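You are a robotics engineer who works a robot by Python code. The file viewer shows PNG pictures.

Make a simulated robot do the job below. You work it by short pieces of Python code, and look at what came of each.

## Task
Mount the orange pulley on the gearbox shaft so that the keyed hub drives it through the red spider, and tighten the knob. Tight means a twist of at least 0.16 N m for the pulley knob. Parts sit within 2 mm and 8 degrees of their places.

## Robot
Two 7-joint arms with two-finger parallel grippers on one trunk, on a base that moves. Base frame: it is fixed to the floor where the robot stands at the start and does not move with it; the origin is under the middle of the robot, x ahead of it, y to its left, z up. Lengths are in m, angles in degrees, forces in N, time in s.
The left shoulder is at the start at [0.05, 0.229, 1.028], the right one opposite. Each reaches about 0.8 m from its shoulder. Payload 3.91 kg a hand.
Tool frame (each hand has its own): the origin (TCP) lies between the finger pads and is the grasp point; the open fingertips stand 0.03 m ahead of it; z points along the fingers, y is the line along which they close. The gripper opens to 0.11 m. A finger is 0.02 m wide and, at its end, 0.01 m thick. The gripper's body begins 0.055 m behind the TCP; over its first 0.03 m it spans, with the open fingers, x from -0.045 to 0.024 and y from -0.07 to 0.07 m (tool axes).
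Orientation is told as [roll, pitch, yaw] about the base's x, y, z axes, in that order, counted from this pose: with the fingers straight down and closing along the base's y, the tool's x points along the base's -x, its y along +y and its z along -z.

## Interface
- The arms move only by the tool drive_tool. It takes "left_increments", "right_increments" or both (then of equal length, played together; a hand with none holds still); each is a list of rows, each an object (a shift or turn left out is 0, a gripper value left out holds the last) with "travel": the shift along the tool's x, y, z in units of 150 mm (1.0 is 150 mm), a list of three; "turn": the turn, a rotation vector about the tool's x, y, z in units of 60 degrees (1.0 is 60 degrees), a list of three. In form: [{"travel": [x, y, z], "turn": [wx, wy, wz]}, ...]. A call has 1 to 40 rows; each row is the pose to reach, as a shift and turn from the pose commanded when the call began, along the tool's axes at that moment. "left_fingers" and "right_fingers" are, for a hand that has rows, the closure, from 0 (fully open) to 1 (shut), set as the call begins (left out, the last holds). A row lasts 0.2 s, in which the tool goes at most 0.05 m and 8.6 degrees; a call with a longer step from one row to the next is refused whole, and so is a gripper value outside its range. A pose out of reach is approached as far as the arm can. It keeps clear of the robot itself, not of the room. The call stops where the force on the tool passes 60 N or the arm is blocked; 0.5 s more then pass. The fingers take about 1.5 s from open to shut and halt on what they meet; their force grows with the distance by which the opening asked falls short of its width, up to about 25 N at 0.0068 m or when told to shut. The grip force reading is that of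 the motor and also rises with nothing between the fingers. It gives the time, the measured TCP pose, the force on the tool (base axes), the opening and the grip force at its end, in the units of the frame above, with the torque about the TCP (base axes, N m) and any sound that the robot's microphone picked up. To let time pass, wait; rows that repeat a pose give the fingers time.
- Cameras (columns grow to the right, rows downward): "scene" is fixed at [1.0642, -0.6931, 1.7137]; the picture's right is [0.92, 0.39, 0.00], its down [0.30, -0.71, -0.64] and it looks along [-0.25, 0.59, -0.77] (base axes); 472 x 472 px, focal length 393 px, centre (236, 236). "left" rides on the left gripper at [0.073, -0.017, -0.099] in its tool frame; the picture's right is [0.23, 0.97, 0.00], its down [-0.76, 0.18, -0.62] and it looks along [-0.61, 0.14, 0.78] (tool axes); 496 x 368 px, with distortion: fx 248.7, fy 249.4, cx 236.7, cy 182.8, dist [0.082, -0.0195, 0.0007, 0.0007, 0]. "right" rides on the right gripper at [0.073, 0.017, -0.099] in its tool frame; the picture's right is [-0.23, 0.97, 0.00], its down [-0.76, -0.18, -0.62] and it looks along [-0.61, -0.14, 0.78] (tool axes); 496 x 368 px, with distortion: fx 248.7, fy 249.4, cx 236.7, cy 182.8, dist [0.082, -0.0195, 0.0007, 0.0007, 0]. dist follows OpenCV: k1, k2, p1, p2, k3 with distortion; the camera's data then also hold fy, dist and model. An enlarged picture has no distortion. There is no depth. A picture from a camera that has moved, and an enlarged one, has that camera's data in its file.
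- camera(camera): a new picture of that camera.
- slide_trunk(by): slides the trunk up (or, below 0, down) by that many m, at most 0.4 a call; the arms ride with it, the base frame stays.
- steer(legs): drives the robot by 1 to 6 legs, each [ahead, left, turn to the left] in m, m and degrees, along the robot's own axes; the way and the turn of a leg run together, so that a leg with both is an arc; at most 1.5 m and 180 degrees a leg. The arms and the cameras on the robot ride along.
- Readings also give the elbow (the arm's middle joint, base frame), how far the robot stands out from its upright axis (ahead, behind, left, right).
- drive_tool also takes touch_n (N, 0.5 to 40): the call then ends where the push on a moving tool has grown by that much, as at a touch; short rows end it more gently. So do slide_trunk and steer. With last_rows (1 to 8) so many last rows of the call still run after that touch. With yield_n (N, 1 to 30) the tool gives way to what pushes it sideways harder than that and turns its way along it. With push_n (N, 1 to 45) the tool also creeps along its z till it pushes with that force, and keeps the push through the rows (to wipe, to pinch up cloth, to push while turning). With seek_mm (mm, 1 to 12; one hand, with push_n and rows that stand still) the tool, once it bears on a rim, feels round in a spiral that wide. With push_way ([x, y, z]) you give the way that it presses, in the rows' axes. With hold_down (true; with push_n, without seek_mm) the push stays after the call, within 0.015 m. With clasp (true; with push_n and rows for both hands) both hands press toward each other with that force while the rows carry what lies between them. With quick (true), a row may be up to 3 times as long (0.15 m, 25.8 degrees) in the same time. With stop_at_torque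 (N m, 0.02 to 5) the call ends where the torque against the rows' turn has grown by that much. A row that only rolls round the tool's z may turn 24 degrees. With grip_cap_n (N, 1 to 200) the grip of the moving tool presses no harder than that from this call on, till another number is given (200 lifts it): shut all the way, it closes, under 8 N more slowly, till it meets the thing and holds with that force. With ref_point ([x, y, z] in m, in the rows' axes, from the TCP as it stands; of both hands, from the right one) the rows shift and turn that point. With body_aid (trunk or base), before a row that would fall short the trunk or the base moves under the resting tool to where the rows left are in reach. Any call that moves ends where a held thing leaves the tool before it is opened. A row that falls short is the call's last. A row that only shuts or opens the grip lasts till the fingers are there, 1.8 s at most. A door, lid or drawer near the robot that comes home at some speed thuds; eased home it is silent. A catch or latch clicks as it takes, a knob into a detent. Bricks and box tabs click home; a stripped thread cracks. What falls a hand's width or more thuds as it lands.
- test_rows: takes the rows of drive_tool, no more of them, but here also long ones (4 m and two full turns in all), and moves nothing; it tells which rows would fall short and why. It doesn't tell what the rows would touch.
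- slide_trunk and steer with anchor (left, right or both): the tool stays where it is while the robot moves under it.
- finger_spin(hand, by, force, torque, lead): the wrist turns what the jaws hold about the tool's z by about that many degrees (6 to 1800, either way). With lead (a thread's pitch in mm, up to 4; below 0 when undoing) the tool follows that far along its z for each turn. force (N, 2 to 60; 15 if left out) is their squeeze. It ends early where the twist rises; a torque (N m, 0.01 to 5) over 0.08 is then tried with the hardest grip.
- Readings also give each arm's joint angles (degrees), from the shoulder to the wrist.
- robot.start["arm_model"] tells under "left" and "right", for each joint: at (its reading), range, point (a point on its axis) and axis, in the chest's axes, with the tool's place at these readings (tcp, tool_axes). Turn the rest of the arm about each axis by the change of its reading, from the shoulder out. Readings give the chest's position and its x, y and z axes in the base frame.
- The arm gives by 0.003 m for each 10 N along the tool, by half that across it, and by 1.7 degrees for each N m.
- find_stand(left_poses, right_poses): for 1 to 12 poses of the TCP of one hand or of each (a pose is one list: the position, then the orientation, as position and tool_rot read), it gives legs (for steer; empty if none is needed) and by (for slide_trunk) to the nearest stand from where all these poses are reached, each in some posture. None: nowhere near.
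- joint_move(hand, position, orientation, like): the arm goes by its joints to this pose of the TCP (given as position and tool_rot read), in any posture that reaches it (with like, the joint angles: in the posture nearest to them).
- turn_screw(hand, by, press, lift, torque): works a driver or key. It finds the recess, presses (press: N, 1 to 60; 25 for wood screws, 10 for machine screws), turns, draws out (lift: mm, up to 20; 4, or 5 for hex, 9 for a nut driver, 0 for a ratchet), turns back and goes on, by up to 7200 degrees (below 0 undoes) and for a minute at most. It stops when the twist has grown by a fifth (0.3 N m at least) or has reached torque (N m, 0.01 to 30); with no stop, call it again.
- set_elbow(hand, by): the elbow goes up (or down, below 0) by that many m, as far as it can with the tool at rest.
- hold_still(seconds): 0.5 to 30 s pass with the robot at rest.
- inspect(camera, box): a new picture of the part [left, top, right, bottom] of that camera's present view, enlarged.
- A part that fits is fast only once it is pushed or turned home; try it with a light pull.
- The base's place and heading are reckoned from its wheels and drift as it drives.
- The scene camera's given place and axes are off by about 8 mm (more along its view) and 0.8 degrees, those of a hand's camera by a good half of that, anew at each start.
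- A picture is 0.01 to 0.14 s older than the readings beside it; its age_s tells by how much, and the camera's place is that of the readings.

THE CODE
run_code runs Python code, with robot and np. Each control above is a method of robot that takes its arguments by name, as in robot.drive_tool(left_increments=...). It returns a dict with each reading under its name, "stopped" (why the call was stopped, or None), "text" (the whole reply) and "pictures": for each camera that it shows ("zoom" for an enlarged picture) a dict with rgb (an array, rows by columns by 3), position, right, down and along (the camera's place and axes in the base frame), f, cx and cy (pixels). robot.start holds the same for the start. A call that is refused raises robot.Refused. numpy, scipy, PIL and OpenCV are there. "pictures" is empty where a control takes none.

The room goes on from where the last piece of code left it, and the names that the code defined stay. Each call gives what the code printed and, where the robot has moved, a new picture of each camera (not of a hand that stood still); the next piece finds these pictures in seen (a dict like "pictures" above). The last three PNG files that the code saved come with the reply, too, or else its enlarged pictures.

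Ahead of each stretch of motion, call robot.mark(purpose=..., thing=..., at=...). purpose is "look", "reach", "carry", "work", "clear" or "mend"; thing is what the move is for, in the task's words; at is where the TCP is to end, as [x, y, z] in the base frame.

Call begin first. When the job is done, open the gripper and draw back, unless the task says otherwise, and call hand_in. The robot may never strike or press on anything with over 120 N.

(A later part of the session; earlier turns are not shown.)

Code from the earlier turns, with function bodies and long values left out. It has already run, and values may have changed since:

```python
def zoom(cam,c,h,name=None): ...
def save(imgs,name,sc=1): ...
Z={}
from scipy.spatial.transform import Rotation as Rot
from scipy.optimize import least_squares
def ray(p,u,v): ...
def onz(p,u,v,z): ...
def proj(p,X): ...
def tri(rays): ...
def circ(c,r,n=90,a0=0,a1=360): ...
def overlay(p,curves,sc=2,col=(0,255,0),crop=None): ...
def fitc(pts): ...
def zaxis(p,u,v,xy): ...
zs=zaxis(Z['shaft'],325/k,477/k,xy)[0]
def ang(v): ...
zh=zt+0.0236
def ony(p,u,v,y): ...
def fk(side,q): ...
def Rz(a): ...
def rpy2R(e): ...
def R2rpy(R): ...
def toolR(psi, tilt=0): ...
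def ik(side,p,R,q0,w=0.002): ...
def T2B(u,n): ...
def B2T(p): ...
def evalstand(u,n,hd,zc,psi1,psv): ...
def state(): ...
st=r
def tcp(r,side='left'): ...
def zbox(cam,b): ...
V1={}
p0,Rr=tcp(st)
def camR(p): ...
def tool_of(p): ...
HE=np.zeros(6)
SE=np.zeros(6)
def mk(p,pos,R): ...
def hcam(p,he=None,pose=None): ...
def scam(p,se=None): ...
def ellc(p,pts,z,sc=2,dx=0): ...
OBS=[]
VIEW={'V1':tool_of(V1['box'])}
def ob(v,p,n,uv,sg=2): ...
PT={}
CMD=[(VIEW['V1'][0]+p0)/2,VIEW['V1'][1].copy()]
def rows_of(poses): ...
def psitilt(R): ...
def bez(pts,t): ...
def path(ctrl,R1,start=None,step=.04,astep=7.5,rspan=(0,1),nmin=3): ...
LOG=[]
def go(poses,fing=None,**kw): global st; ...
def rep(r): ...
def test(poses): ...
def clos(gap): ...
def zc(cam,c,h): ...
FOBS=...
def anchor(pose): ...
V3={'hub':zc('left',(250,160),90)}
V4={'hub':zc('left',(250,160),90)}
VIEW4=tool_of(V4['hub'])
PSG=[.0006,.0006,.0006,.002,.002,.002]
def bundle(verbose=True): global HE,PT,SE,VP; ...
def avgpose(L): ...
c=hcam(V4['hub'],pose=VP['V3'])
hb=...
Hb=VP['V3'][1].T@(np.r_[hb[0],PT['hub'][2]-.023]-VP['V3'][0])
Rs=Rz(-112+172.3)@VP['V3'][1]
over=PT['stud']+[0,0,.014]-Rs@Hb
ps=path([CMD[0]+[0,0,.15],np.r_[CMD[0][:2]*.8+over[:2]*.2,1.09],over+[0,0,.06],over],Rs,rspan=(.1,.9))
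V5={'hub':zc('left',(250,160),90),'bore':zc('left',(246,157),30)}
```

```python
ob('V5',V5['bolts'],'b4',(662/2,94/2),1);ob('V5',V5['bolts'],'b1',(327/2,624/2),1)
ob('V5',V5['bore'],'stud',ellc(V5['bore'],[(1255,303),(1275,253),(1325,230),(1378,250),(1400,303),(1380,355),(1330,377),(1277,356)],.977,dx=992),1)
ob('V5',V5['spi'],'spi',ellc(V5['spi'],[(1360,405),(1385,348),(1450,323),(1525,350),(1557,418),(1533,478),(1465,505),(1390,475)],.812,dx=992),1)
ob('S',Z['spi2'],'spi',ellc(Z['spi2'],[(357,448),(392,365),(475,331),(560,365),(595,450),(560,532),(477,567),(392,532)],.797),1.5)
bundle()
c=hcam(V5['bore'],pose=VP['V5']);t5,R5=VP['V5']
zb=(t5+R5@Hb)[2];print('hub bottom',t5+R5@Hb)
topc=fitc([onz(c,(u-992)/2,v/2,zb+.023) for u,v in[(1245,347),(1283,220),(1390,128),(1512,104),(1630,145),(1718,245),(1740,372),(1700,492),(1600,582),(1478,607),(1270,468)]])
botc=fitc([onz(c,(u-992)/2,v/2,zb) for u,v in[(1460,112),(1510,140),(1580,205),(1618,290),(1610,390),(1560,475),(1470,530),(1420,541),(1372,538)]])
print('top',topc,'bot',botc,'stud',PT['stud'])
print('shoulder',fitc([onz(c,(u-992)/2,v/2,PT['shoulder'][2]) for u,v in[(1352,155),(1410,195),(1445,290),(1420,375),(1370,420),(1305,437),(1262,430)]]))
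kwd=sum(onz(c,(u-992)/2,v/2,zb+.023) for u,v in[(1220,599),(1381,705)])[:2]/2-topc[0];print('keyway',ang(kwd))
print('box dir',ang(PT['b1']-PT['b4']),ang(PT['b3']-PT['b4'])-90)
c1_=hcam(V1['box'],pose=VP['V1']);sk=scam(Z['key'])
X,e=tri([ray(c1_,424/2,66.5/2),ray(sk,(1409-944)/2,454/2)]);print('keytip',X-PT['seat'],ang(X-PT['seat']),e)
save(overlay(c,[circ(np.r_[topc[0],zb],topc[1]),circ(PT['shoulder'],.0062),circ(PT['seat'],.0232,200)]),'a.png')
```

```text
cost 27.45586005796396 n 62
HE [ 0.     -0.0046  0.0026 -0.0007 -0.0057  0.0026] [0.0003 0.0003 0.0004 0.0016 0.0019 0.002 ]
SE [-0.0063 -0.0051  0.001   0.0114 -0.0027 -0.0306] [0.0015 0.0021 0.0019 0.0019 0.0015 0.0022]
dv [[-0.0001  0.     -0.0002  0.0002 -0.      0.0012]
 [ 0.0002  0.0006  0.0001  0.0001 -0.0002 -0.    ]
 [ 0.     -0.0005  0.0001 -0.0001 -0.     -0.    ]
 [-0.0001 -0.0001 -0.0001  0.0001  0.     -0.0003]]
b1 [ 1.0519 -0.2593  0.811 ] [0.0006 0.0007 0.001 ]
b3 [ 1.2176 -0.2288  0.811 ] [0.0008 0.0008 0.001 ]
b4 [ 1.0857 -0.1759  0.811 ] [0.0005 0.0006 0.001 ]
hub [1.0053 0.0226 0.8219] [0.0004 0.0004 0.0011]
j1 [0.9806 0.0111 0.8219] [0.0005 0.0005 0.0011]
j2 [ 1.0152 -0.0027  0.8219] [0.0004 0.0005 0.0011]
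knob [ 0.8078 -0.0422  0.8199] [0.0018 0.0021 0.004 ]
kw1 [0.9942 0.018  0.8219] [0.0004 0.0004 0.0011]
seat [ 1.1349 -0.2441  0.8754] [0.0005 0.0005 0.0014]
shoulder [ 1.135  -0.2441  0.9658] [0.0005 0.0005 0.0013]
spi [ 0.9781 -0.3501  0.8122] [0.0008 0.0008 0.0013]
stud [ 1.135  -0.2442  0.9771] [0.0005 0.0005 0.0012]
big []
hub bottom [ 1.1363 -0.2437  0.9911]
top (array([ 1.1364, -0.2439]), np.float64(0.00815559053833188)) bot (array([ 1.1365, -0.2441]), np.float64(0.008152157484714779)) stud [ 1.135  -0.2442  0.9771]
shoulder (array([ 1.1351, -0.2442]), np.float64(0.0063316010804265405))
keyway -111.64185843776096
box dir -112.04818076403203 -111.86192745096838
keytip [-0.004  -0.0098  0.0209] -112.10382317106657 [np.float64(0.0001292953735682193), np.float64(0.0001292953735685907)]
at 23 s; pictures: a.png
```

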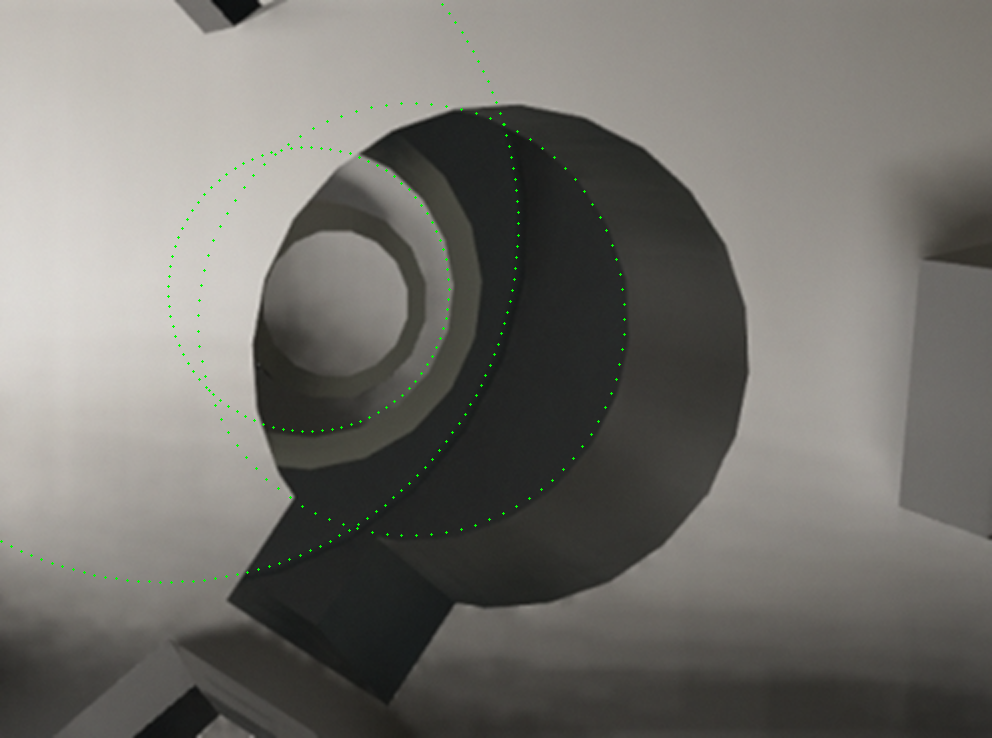

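```python
anchor(VP['V5'])
Hb=R5.T@(np.r_[(topc[0]+botc[0])/2,zb]-t5)
Ri=Rz(-.4)@R5;AX=np.array([1.1350,-.24415])
zz=[zb-.005,zb-.010,zb-.015]+list(np.arange(zb-.02,.878,-.005))+[.8765,.875,.874,.873]
ps=[]
for i,z in enumerate(zz):
    w=min(1,(i+1)/3);xy=(1-w)*(topc[0]+botc[0])/2+w*AX;Q=Rz(-.4*w)@R5
    ps.append((np.r_[xy,z]-Q@Hb,Q))
robot.mark(purpose='carry',thing='keyed hub',at=ps[-1][0].tolist())
r=go(ps,touch_n=10)
t,Q=tcp(r);print('hub bottom',t+Q@Hb)
V6={'hub':zc('left',(270,160),110),'s':zc('scene',(338,340),24)}
save(V6['hub'],'a.png',2);save(V6['s'],'b.png',1.5)
```

```text
time_s: 29.1
left_position: [1.1354, -0.2559, 0.9138]
left_tool_rot: [-0.1, 30.0, -89.9]
left_wrist_force: [0.0, -0.3, -2.1]
left_ft_torque: [0.0, -0.01, -0.02]
left_finger_gap: 0.0547
left_gripper_force: 25.1
left_joint angles: [107.5, 11.8, -126.8, 104.3, -107.8, 70.8, 128.2]
left joints allow a turn about the tool's z of: [300.0, -80.0]
chest position: [0.9606, -0.7056, 1.1674]
stopped in row 26 (left hand): the force on the tool changed by as much as was asked; the commanded pose now lies on the row's line, as far along as the tool got
stopped: stopped in row 26 (left hand): the force on the tool changed by as much as was asked; the commanded pose now lies on the row's line, as far along as the tool got | meas-cmd mm [ 0.2 -0.9  4.7] deg [-0.02 -0.08 -0.01]
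hub bottom [ 1.1353 -0.245   0.8777]
at 29 s; pictures: scene, left, a.png, b.png
```

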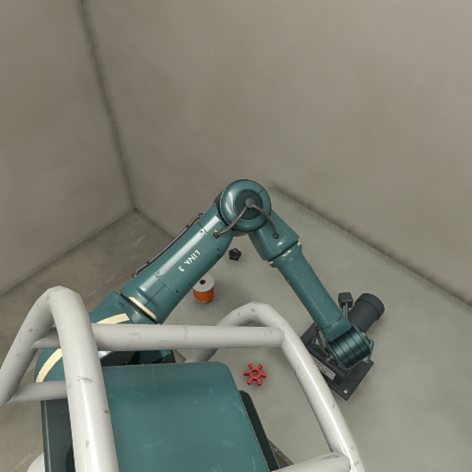

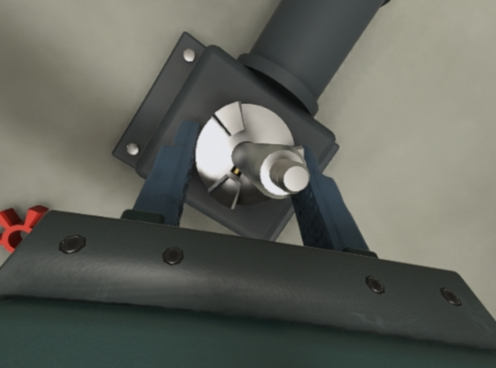

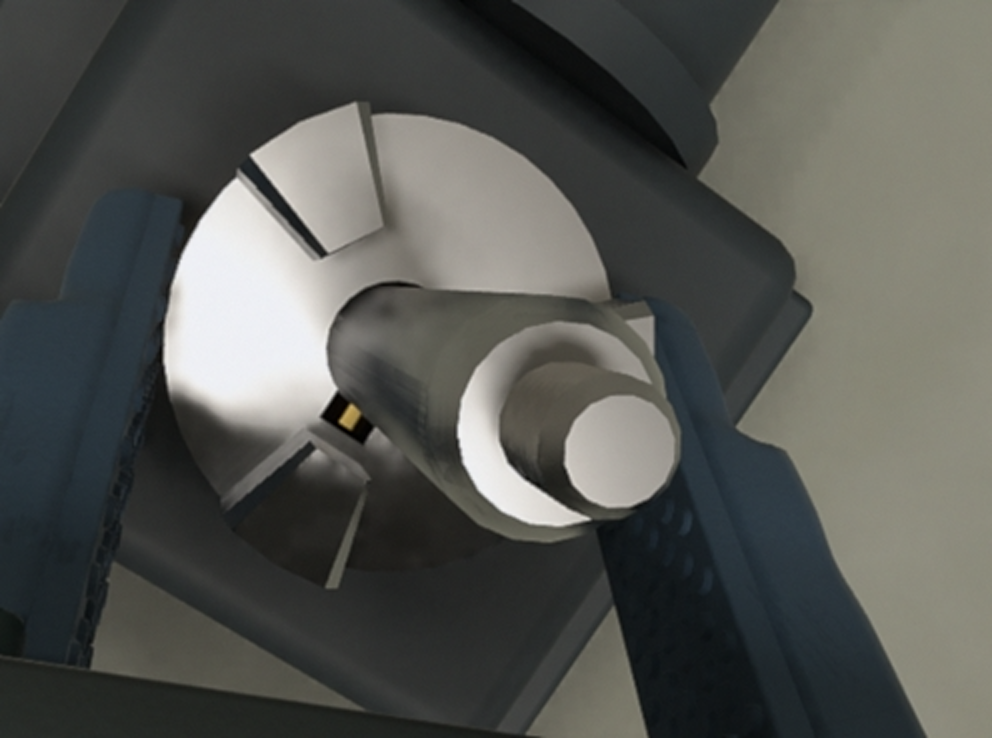

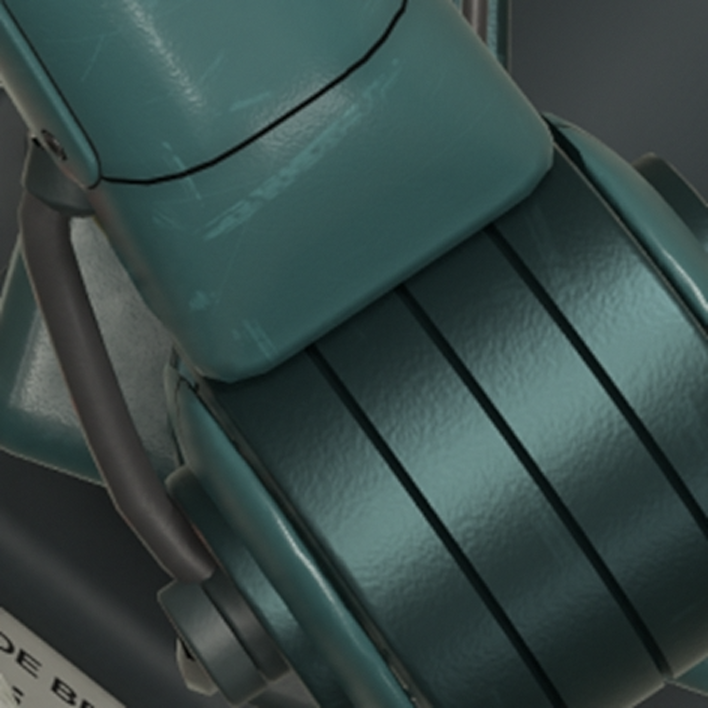

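```python
V6['bolts']=zc('left',(160,102),76);V6['key']=zc('left',(240,170),30)
VIEW['V6']=avgpose([tool_of(V6['hub']),tcp(st)])
V6['r']=zbox('right',[400,0,496,150])
ob('V6',V6['hub'],'stud',ellc(V6['hub'],[(565,453),(583,410),(625,394),(660,408),(675,450),(658,490),(617,508),(580,493)],.977),1)
ob('V6',V6['hub'],'shoulder',ellc(V6['hub'],[(458,430),(475,375),(520,332),(565,321),(620,338),(645,365),(580,524),(525,520),(475,480)],.966),1)
save([V6['bolts'],V6['key']],'a.png',2);save(V6['r'],'b.png',2)
```

```text
at 29 s; pictures: a.png, b.png
```

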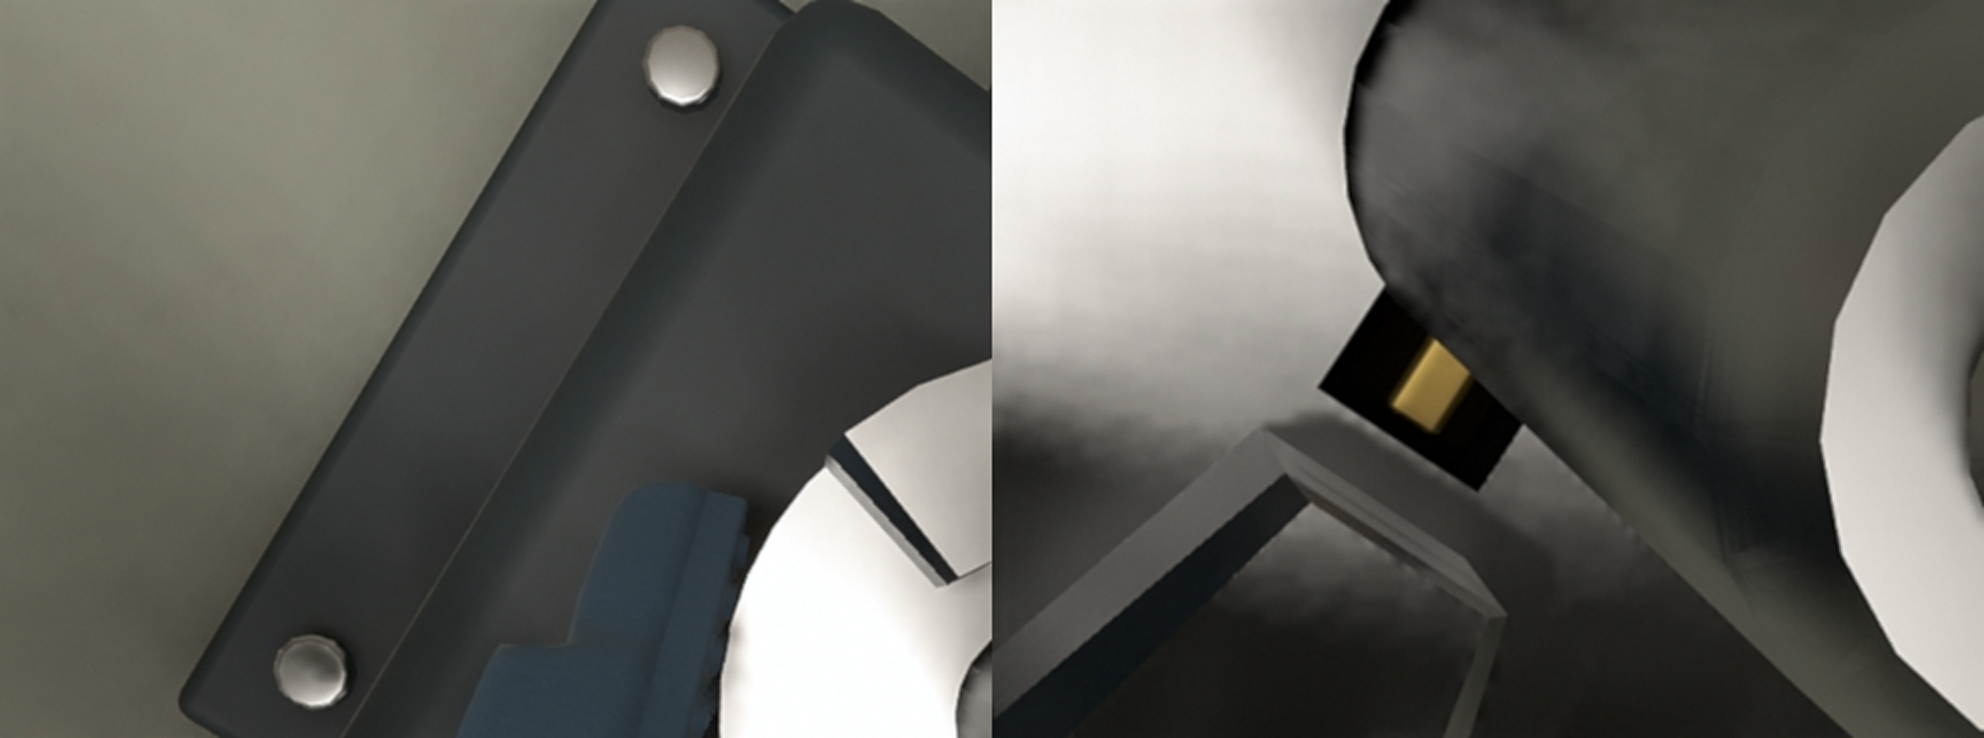

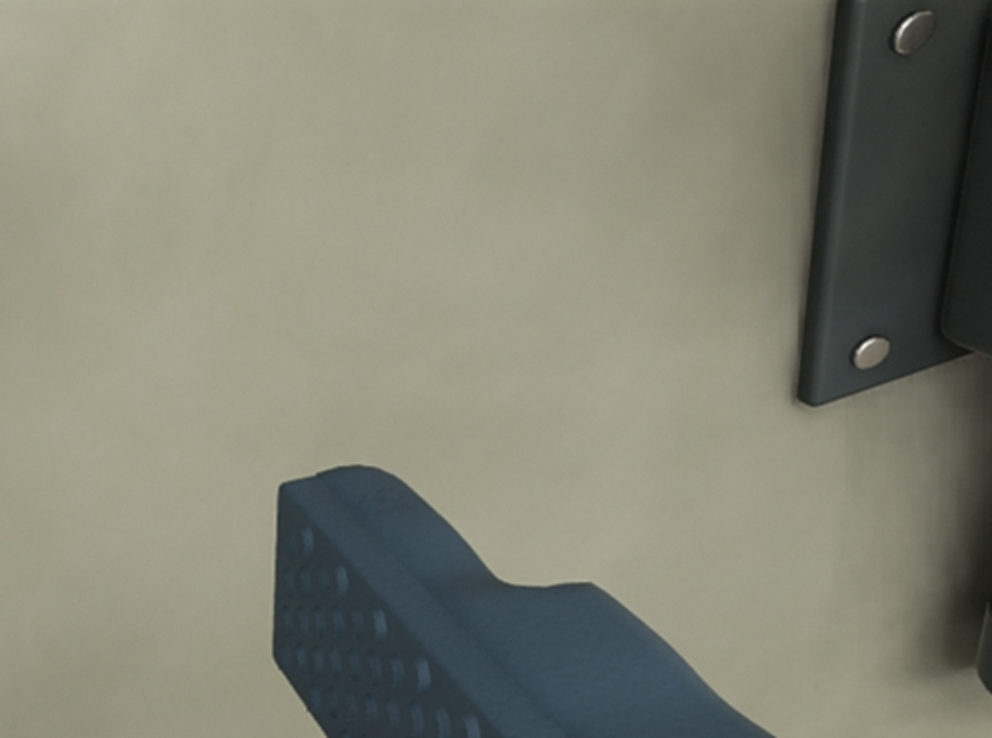

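```python
ob('V6',V6['bolts'],'b4',(681/2,65/2),1);ob('V6',V6['bolts'],'b1',(310/2,672/2),1)
bundle()
t6,R6=VP['V6'];hbz=(t6+R6@Hb);print('hub bottom',hbz)
c=hcam(V6['hub'],pose=VP['V6'])
print('shoulder r',fitc([onz(c,u/2,v/2,PT['shoulder'][2]) for u,v in[(458,430),(475,375),(520,332),(565,321),(620,338),(645,365),(580,524),(525,520),(475,480)]]))
print('hub rim',fitc([onz(c,u/2,v/2,hbz[2]+.023) for u,v in[(164,340),(190,235),(237,176),(385,113),(490,139),(570,208),(610,300),(380,572),(200,465)]]))
c=hcam(V6['key'],pose=VP['V6']);print('keyway',ang(sum(onz(c,(u-992)/2,v/2,hbz[2]+.023) for u,v in[(1318,387),(1478,492)])[:2]/2-hbz[:2]))
```

```text
cost 29.25732614814324 n 70
HE [ 0.0001 -0.0046  0.0026 -0.0006 -0.0059  0.0029] [0.0003 0.0003 0.0004 0.0015 0.0018 0.0018]
SE [-0.0065 -0.0055  0.0015  0.0111 -0.0027 -0.0309] [0.0014 0.002  0.0018 0.0018 0.0015 0.002 ]
dv [[-0.0001 -0.0002 -0.0002 -0.0003  0.0001  0.0013]
 [ 0.0002  0.0006  0.0001  0.0001 -0.0001 -0.0001]
 [ 0.     -0.0005  0.0001 -0.0001 -0.     -0.    ]
 [-0.0001 -0.0003 -0.0001 -0.0002 -0.0002 -0.0001]
 [-0.      0.0005  0.0001 -0.      0.0001 -0.0004]]
b1 [ 1.052  -0.2596  0.8107] [0.0005 0.0005 0.0009]
b3 [ 1.2177 -0.2291  0.8107] [0.0007 0.0007 0.0009]
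b4 [ 1.0857 -0.1762  0.8107] [0.0004 0.0004 0.0009]
hub [1.0053 0.0226 0.8214] [0.0004 0.0004 0.001 ]
j1 [0.9806 0.0111 0.8215] [0.0004 0.0005 0.001 ]
j2 [ 1.0153 -0.0028  0.8215] [0.0004 0.0004 0.001 ]
knob [ 0.8077 -0.0423  0.8194] [0.0018 0.0021 0.0039]
kw1 [0.9942 0.0179 0.8214] [0.0004 0.0004 0.001 ]
seat [ 1.135  -0.2444  0.875 ] [0.0004 0.0004 0.0013]
shoulder [ 1.1351 -0.2444  0.9658] [0.0004 0.0004 0.0011]
spi [ 0.978  -0.3505  0.8121] [0.0007 0.0007 0.0012]
stud [ 1.135  -0.2444  0.9767] [0.0004 0.0004 0.001 ]
big []
hub bottom [ 1.1344 -0.2439  0.8776]
shoulder r (array([ 1.1351, -0.2444]), np.float64(0.00639698211957209))
hub rim (array([ 1.1342, -0.2439]), np.float64(0.026796257684767566))
keyway -112.76599870692895
at 29 s; pictures: none, as the robot has not moved
```

```python
zsp=PT['spi'][2];c=scam(Z['spi2'])
tips=[((116,366),(106,453)),((277,146),(358,107)),((639,136),(716,190)),((847,443),(840,536)),((679,770),(594,809)),((306,774),(227,720))]
for a,b in tips:
    d=(onz(c,a[0]/2,a[1]/2,zsp)+onz(c,b[0]/2,b[1]/2,zsp))/2-PT['spi'];print(round(ang(d)%60,1),np.linalg.norm(onz(c,a[0]/2,a[1]/2,zsp)-PT['spi']).round(4),end=' | ')
c=hcam(V5['spi'],pose=VP['V5']);print()
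for a,b in[((1237,205),(1298,162)),((1536,145),(1607,176)),((1753,358),(1762,429)),((1151,403),(1163,472))]:
    d=(onz(c,(a[0]-992)/2,a[1]/2,zsp)+onz(c,(b[0]-992)/2,b[1]/2,zsp))/2-PT['spi'];print(round(ang(d)%60,1),np.linalg.norm(d).round(4),end=' | ')
print()
anchor(VP['V6']);ZT=.7987
Rsp=toolR(104,0);gsp=np.r_[PT['spi'][:2],ZT+.004+.03]
pre=gsp+[0,0,.045]
ps=path([CMD[0]+[.01,-.07,.075],CMD[0]+[-.03,-.11,.06],pre+[0,0,.08],pre],Rsp,rspan=(.15,.9))
for q,Q in ps: print(q.round(3),[(q+Q@np.array([.01,y,.03])-PT['seat']).round(3) for y in(-.04,.04)])
test(ps+[(gsp,Rsp),(gsp+[0,0,.2],Rsp),(np.r_[AX,1.03],toolR(67.5)),(np.r_[AX,.93],toolR(67.5))])
```

```text
15.1 0.0269 | 15.6 0.0266 | 15.0 0.0267 | 14.6 0.027 | 14.3 0.0271 | 15.2 0.027 | 
15.1 0.0266 | 15.0 0.0268 | 14.6 0.0269 | 15.1 0.0267 | 
[ 1.136 -0.264  0.923] [array([-0.04 ,  0.004,  0.027]), array([0.04 , 0.004, 0.027])]
[ 1.135 -0.284  0.941] [array([-0.04 , -0.016,  0.045]), array([ 0.04 , -0.015,  0.045])]
[ 1.123 -0.315  0.961] [array([-0.053, -0.051,  0.063]), array([ 0.027, -0.047,  0.063])]
[ 1.092 -0.338  0.966] [array([-0.085, -0.078,  0.066]), array([-0.005, -0.071,  0.066])]
[ 1.055 -0.348  0.958] [array([-0.122, -0.093,  0.056]), array([-0.043, -0.082,  0.056])]
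[ 1.019 -0.352  0.941] [array([-0.158, -0.101,  0.038]), array([-0.079, -0.086,  0.038])]
[ 0.99  -0.351  0.915] [array([-0.186, -0.106,  0.01 ]), array([-0.108, -0.087,  0.01 ])]
[ 0.979 -0.351  0.891] [array([-0.197, -0.106, -0.014]), array([-0.119, -0.087, -0.014])]
[ 0.978 -0.351  0.878] [array([-0.198, -0.106, -0.027]), array([-0.121, -0.087, -0.027])]
13 every row is in reach
at 29 s; pictures: scene
```

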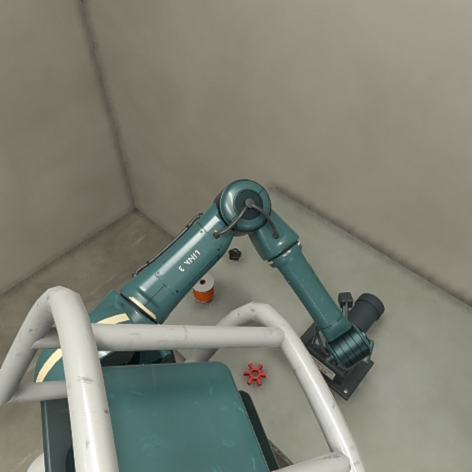

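```python
Rsp=toolR(105,0)
ps=path([CMD[0]+[.01,-.07,.075],CMD[0]+[-.03,-.11,.06],pre+[0,0,.08],pre],Rsp,rspan=(.15,.9),step=.035)
robot.mark(purpose='clear',thing='keyed hub',at=CMD[0].tolist())
r=go([(CMD[0],CMD[1])],fing=clos(.078))
robot.mark(purpose='reach',thing='red spider',at=gsp.tolist())
r=go(ps)
L=robot.camera(camera='left')['pictures']['left']
V7={'spi':zc('left',proj(hcam(L),PT['spi'])[0],66),'s':zc('scene',(340,338),24)}
VIEW['V7']=avgpose([tool_of(L),tcp(st)]);print(tool_of(L)[0]-CMD[0])
save(overlay(hcam(V7['spi'],pose=VIEW['V7']),[circ(PT['spi'],.0269),circ(PT['spi'],.0086,40)]),'a.png')
save(overlay(scam(V7['s']),[circ(PT['seat'],.027),circ(PT['seat']+[0,0,.023],.027)]),'b.png')
```

```text
time_s: 29.6
left_position: [1.1355, -0.2557, 0.914]
left_tool_rot: [-0.1, 30.1, -89.8]
left_wrist_force: [-0.7, -0.2, 0.6]
left_mean force: [-0.11, -0.03, -0.88]
left_ft_torque: [0.0, 0.0, 0.0]
left_finger_gap: 0.0778
left_gripper_force: 0.1
left_joint angles: [107.4, 11.8, -126.8, 104.3, -107.8, 70.8, 128.2]
left joints allow a turn about the tool's z of: [300.0, -80.0]
chest position: [0.9606, -0.7056, 1.1675]
stopped: None | meas-cmd mm [ 0.9 -0.9  0.4] deg [ 0.06 -0.02  0.1 ]
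time_s: 32.1
left_position: [0.9779, -0.3516, 0.8754]
left_tool_rot: [0.0, 0.1, -75.1]
left_wrist_force: [0.9, 0.2, 0.7]
left_ft_torque: [0.0, -0.02, 0.01]
left_finger_gap: 0.0778
left_gripper_force: 0.1
left_joint angles: [100.6, 44.6, -125.5, 131.3, -103.5, 64.2, 133.5]
left joints allow a turn about the tool's z of: [310.0, -40.0]
chest position: [0.9607, -0.706, 1.1682]
stopped: None | meas-cmd mm [-0.1 -1.1 -2.3] deg [ 0.1   0.03 -0.1 ]
[-0.0001 -0.     -0.0019]
at 32 s; pictures: scene, left, a.png, b.png
```

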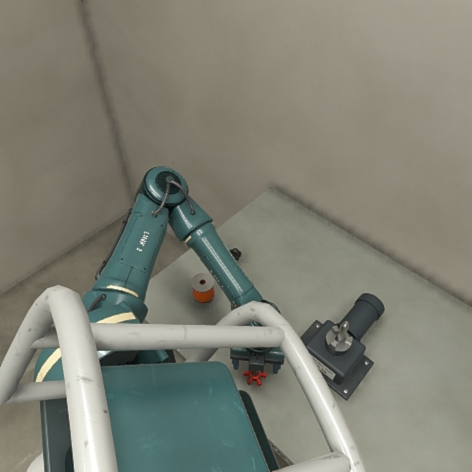

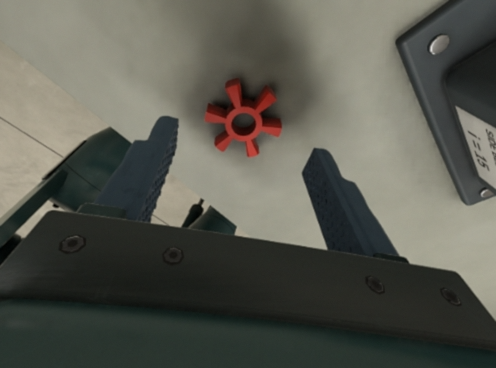

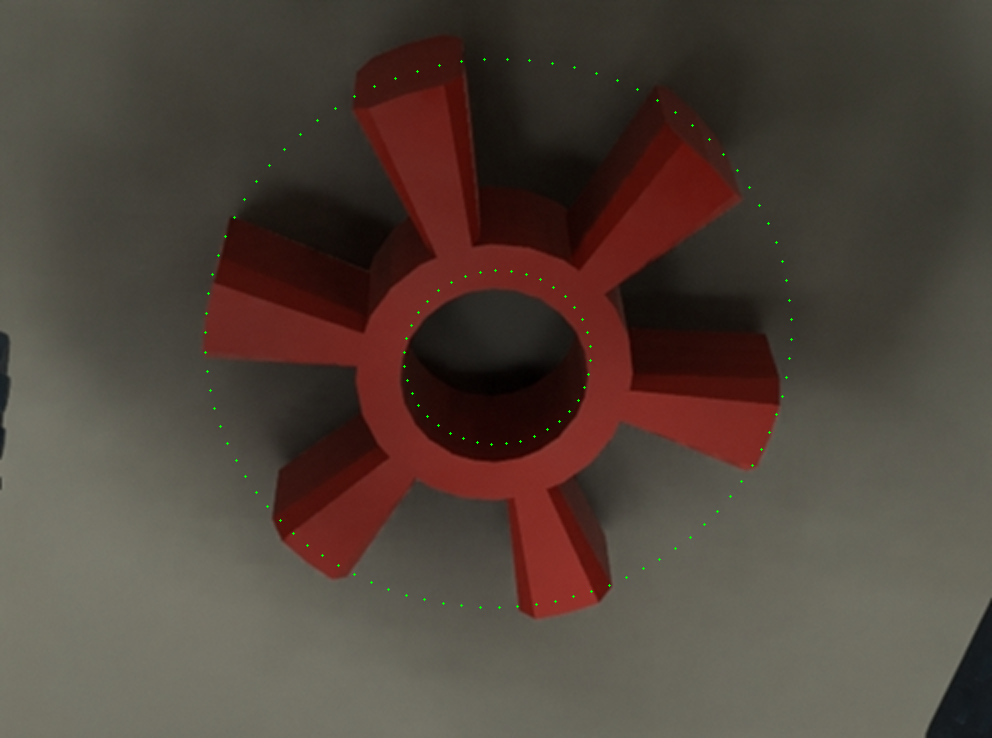

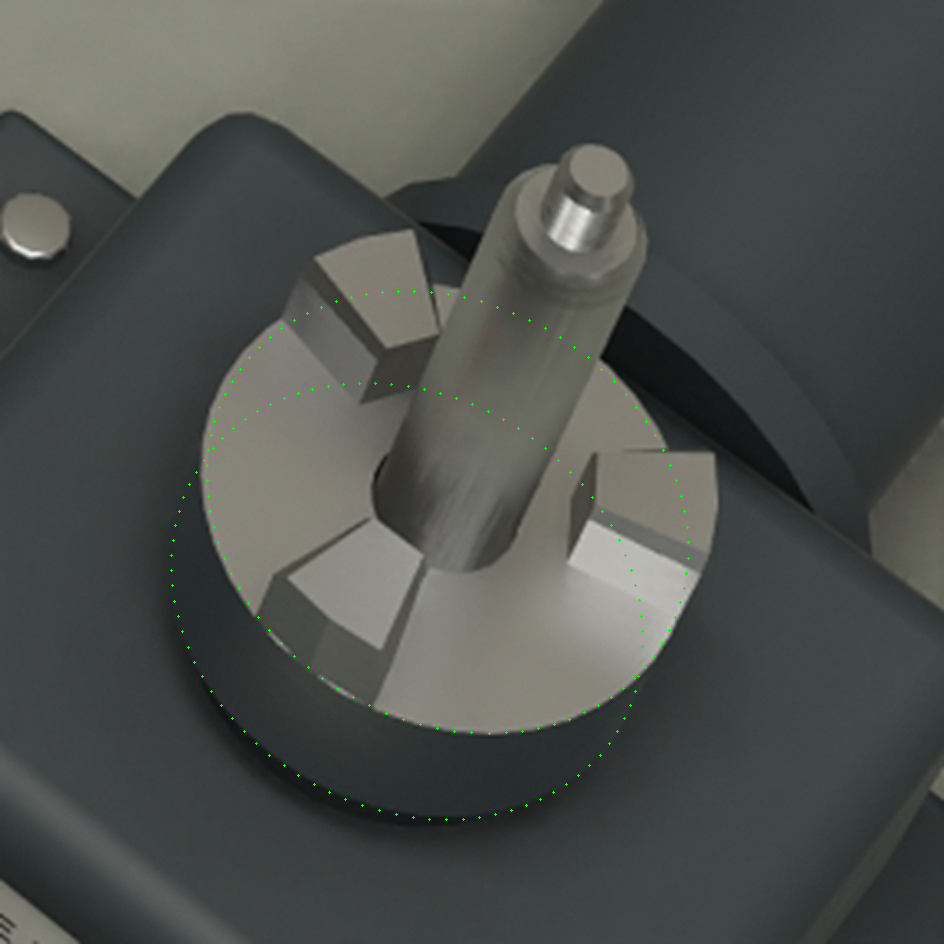

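```python
V7['b1']=zc('left',(439,44),30);V7['b2']=zc('left',(480,193),30)
save([V7['b1'],V7['b2']],'a.png',2)
```

```text
at 32 s; pictures: a.png
```

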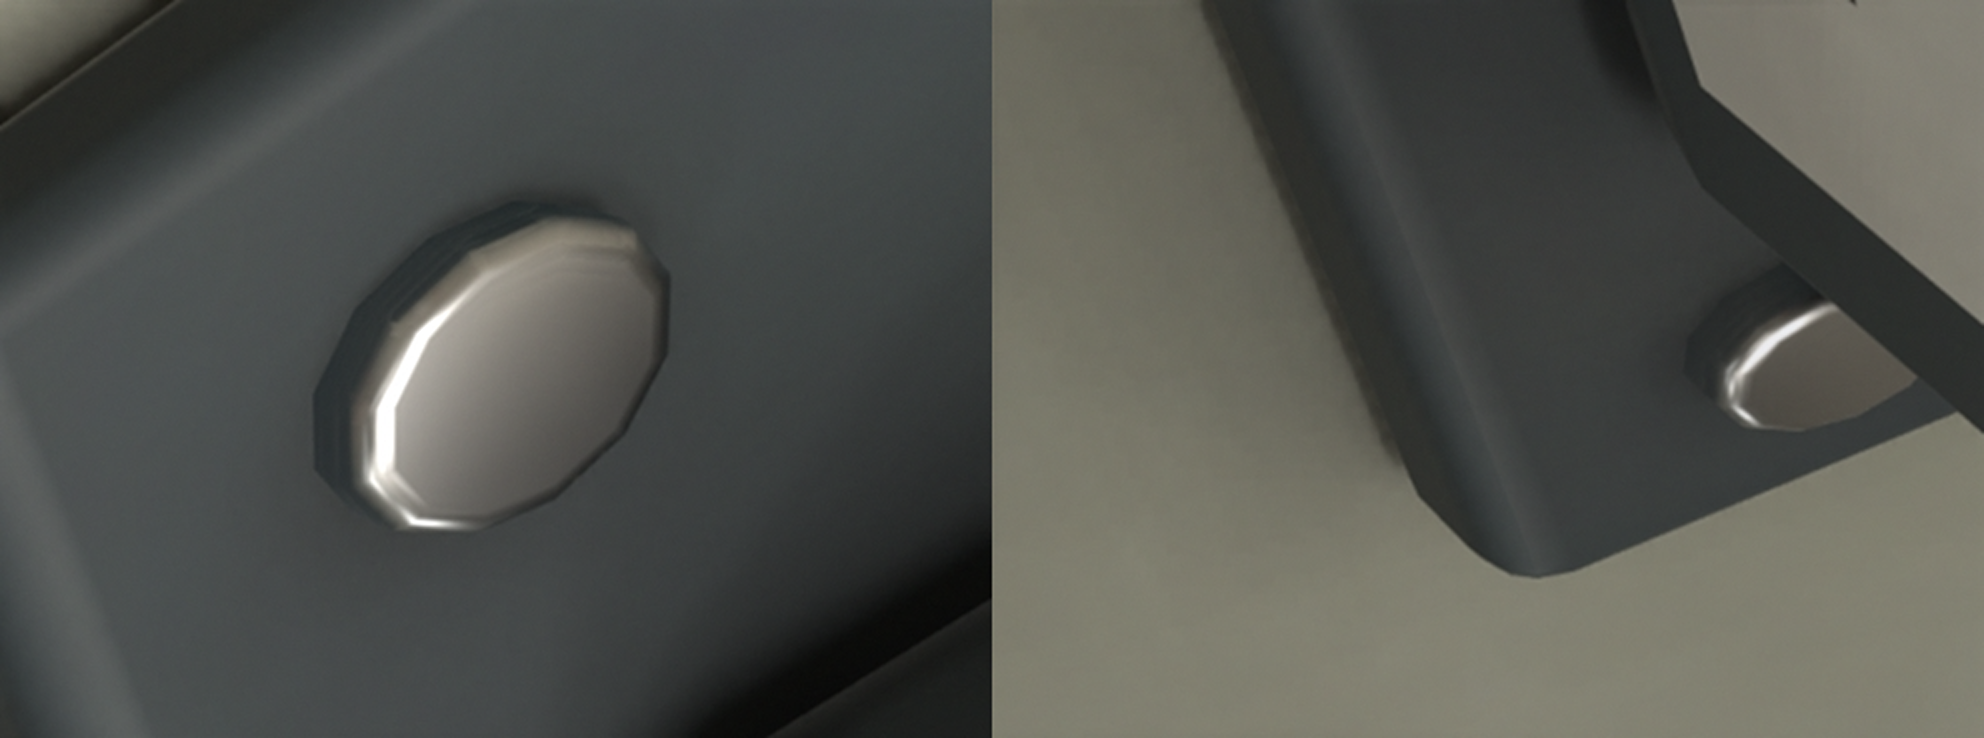

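```python
ob('V7',V7['b1'],'b1',(523/2,378/2),3)
spb=[(402,376),(428,314),(495,289),(560,312),(587,374),(560,436),(495,462),(428,437)]
ob('V7',V7['spi'],'spi',ellc(V7['spi'],spb,.812),1)
bundle()
c=hcam(V7['spi'],pose=VP['V7']);zsp=PT['spi'][2]
print(fitc([onz(c,u/2,v/2,zsp) for u,v in spb]))
for h in(.012,.013,.014,.015): print(h,fitc([onz(c,u/2,v/2,zsp-h) for u,v in[(412,343),(445,381),(495,395),(545,378),(575,340)]]))
for a,b in[((214,282),(205,352)),((368,107),(444,84)),((680,133),(733,190)),((779,405),(750,468)),((596,603),(532,617)),((333,577),(283,539))]:
    d=(onz(c,a[0]/2,a[1]/2,zsp)+onz(c,b[0]/2,b[1]/2,zsp))/2-PT['spi'];print(round(ang(d)%60,1),np.linalg.norm(onz(c,a[0]/2,a[1]/2,zsp)-PT['spi']).round(4),end=' | ')
c=scam(V7['s']);zh2=PT['seat'][2]+.0235
hc2=fitc([onz(c,u/2,v/2,zh2) for u,v in[(201,470),(230,365),(283,318),(600,358),(667,450),(655,662),(575,720),(480,734),(375,708),(255,615),(215,540)]]);print('\n',hc2)
for u,v in[(255,615),(375,708),(678,615),(283,318)]: print(ang(onz(c,u/2,v/2,zh2)[:2]-hc2[0]))
for a,b in[((289,578),(382,649)),((713,452),(709,555)),((316,259),(413,230))]:
    print('jaw top',ang((onz(c,a[0]/2,a[1]/2,zh2+.0128)+onz(c,b[0]/2,b[1]/2,zh2+.0128))[:2]/2-hc2[0]))
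```

```text
cost 33.59790876837425 n 74
HE [ 0.0002 -0.0046  0.0025 -0.0005 -0.0066  0.0017] [0.0003 0.0003 0.0004 0.0015 0.0017 0.0016]
SE [-0.0062 -0.006   0.0018  0.011  -0.0031 -0.0299] [0.0014 0.0019 0.0016 0.0018 0.0014 0.0017]
dv [[-0.     -0.0004 -0.0002 -0.0009  0.0001  0.001 ]
 [ 0.0001  0.0004  0.0001 -0.0001 -0.     -0.0003]
 [-0.0001 -0.0006  0.0001 -0.0001  0.     -0.    ]
 [ 0.0001 -0.0005  0.     -0.0007 -0.0002  0.0001]
 [ 0.0002  0.0002  0.0001 -0.0004 -0.0001 -0.0002]
 [-0.0002  0.0008 -0.0001  0.0006  0.0002  0.0008]]
b1 [ 1.0522 -0.2602  0.8107] [0.0004 0.0004 0.0007]
b3 [ 1.218  -0.2293  0.8107] [0.0007 0.0007 0.0007]
b4 [ 1.0858 -0.1766  0.8107] [0.0004 0.0004 0.0007]
hub [1.0053 0.0225 0.8211] [0.0004 0.0004 0.001 ]
j1 [0.9805 0.0109 0.8211] [0.0004 0.0004 0.001 ]
j2 [ 1.0152 -0.003   0.8211] [0.0004 0.0004 0.001 ]
knob [ 0.8075 -0.0427  0.8191] [0.0018 0.0021 0.0039]
kw1 [0.9942 0.0178 0.8211] [0.0004 0.0004 0.001 ]
seat [ 1.1352 -0.2447  0.8748] [0.0004 0.0004 0.0012]
shoulder [ 1.1353 -0.2446  0.9656] [0.0004 0.0003 0.001 ]
spi [ 0.9784 -0.3512  0.8123] [0.0005 0.0005 0.0009]
stud [ 1.1352 -0.2447  0.9766] [0.0004 0.0003 0.0009]
big []
(array([ 0.9784, -0.3512]), np.float64(0.008657601535174355))
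0.012 (array([ 0.9781, -0.3504]), np.float64(0.008474644117302286))
0.013 (array([ 0.9783, -0.3508]), np.float64(0.008523938442044767))
0.014 (array([ 0.9786, -0.3511]), np.float64(0.008573232766749147))
0.015 (array([ 0.9788, -0.3515]), np.float64(0.008622527091585879))
15.2 0.0269 | 15.2 0.0271 | 16.4 0.0273 | 14.8 0.0268 | 14.4 0.0268 | 14.9 0.0267 | 
 (array([ 1.135 , -0.2445]), np.float64(0.027573329654644575))
-129.3401426472315
-95.23632591784573
-8.202237940446683
144.1537367960837
jaw top -112.25155345949665
jaw top 8.006029634980623
jaw top 127.62311064128589
at 32 s; pictures: none, as the robot has not moved
```

```python
anchor(VP['V7']);ZT=.7985;AX=PT['stud'][:2].copy()
gsp=np.r_[PT['spi'][:2],ZT+.005+.03]
robot.mark(purpose='reach',thing='red spider',at=gsp.tolist())
r=go(path([gsp],Rsp,step=.02));ra=r
V8={'a':zc('left',(250,160),90)}
r=go([(CMD[0],CMD[1])],fing=1)
V8['b']=zc('left',(250,160),90)
save([V8['a'],V8['b']],'a.png',2)
```

```text
time_s: 33.4
left_position: [0.978, -0.3516, 0.834]
left_tool_rot: [0.0, 0.1, -75.1]
left_wrist_force: [0.5, -0.3, 0.6]
left_ft_torque: [0.0, 0.0, 0.03]
left_finger_gap: 0.0778
left_gripper_force: 0.2
left_joint angles: [91.9, 43.8, -124.5, 127.8, -110.9, 63.5, 134.6]
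left joints allow a turn about the tool's z of: [310.0, -40.0]
chest position: [0.9604, -0.7059, 1.1679]
stopped: None | meas-cmd mm [-0.4 -0.4  0.5] deg [ 0.1   0.03 -0.1 ]
time_s: 34.5
left_position: [0.9781, -0.3516, 0.8339]
left_tool_rot: [0.0, 0.1, -75.1]
left_wrist_force: [0.3, 0.2, -0.3]
left_mean force: [-0.01, -0.15, 0.06]
left_ft_torque: [-0.05, -0.02, 0.0]
left_finger_gap: 0.0529
left_gripper_force: 24.7
left_joint angles: [91.9, 43.8, -124.5, 127.7, -110.9, 63.5, 134.6]
left joints allow a turn about the tool's z of: [310.0, -40.0]
chest position: [0.9604, -0.706, 1.1679]
stopped: None | meas-cmd mm [-0.3 -0.4  0.4] deg [ 0.1   0.03 -0.1 ]
at 35 s; pictures: scene, left, a.png
```

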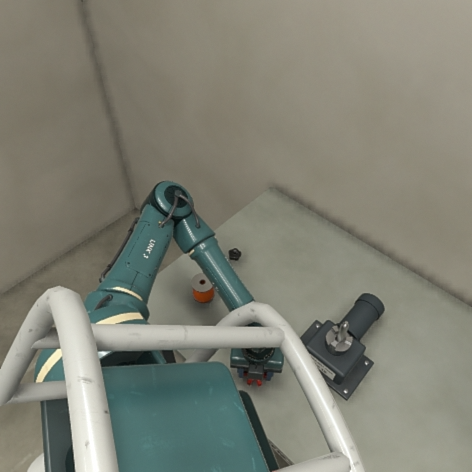

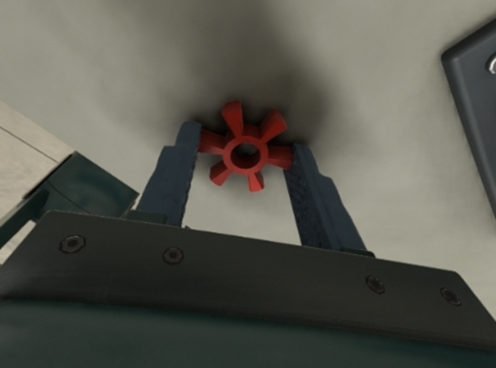

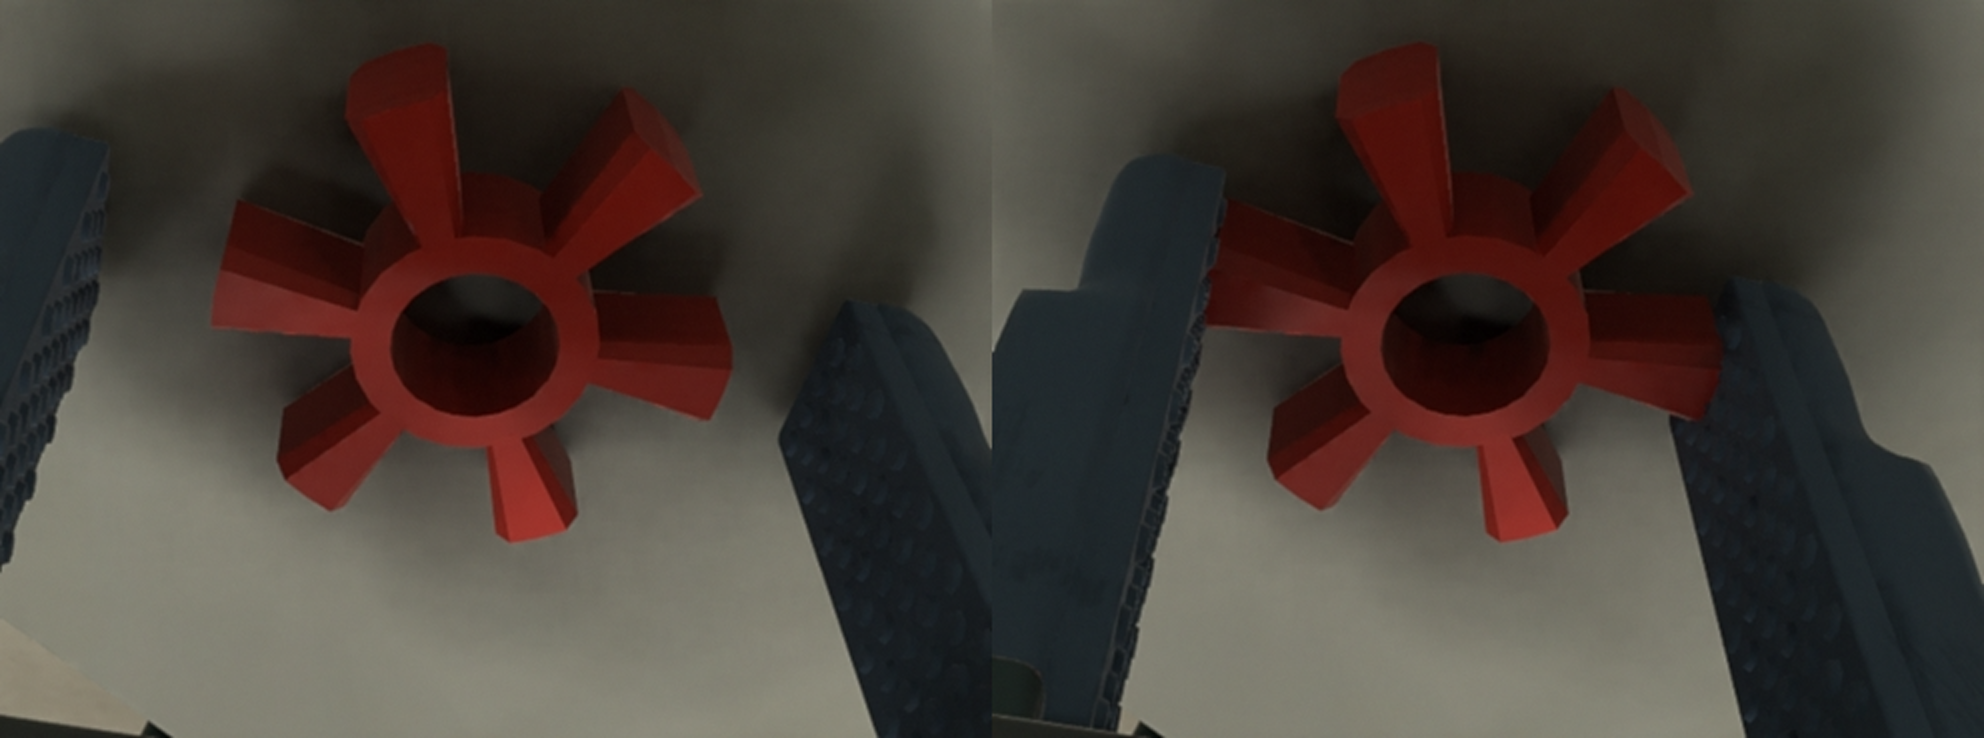

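```python
VIEW['V8']=avgpose([tool_of(V8['a']),tcp(ra)])
spb8=[(391,346),(415,294),(474,274),(535,293),(558,344),(535,395),(474,416),(415,397)]
ob('V8',V8['a'],'spi',ellc(V8['a'],spb8,.812),1)
bundle(False);print(PT['spi'],PT['stud'],HE);AX=PT['stud'][:2].copy()
anchor(VP['V8'])
Sb=CMD[1].T@(PT['spi']-[0,0,.0135]-CMD[0]);print('spider bottom in tool',Sb)
Rq=Rz(37.8-15.1-60)@CMD[1]
over=PT['stud']+[0,0,.008]-Rq@Sb
ps=path([CMD[0]+[0,0,.16],np.r_[CMD[0][:2]*.8+over[:2]*.2,1.07],over+[0,0,.06],over],Rq,rspan=(.1,.9))
print(np.array([q+Q@Sb for q,Q in ps]).round(3))
robot.mark(purpose='carry',thing='red spider',at=(PT['seat']+[0,0,.0235]-Rq@Sb).tolist())
r=go(ps)
V9={'a':zc('left',(247,140),70),'s':zc('scene',(345,325),28)}
VIEW['V9']=avgpose([tool_of(V9['a']),tcp(r)]);t9,R9=VIEW['V9']
cv=[circ(PT['stud'],.003,16),circ(PT['shoulder'],.0064,24),circ(PT['seat']+[0,0,.0235],.0275),circ(t9+R9@Sb+[0,0,.0135],.0087,30)]
save(overlay(hcam(V9['a'],pose=VIEW['V9']),cv),'a.png');save(overlay(scam(V9['s']),cv),'b.png')
```

```text
[ 0.9784 -0.3513  0.8125] [ 1.1353 -0.2447  0.9766] [ 0.0003 -0.0046  0.0025 -0.0004 -0.007   0.0015]
spider bottom in tool [-0.0003  0.0004  0.0353]
[[ 0.979 -0.351  0.811]
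 [ 0.979 -0.351  0.835]
 [ 0.982 -0.349  0.871]
 [ 0.987 -0.345  0.907]
 [ 0.997 -0.339  0.941]
 [ 1.013 -0.328  0.972]
 [ 1.034 -0.313  0.996]
 [ 1.061 -0.295  1.013]
 [ 1.09  -0.276  1.019]
 [ 1.119 -0.256  1.013]
 [ 1.133 -0.246  0.996]
 [ 1.135 -0.245  0.985]]
time_s: 37.3
left_position: [1.1344, -0.245, 1.0199]
left_tool_rot: [0.0, 0.2, -112.1]
left_wrist_force: [-0.3, 0.2, 0.3]
left_ft_torque: [0.03, 0.01, 0.03]
left_finger_gap: 0.0529
left_gripper_force: 24.7
left_joint angles: [106.6, 25.4, -105.2, 90.7, -75.1, 82.1, 71.3]
left joints allow a turn about the tool's z of: [240.0, -120.0]
chest position: [0.9605, -0.7059, 1.1683]
stopped: None | meas-cmd mm [-0.5 -0.6 -0. ] deg [0.1  0.   0.32]
at 37 s; pictures: scene, left, a.png, b.png
```

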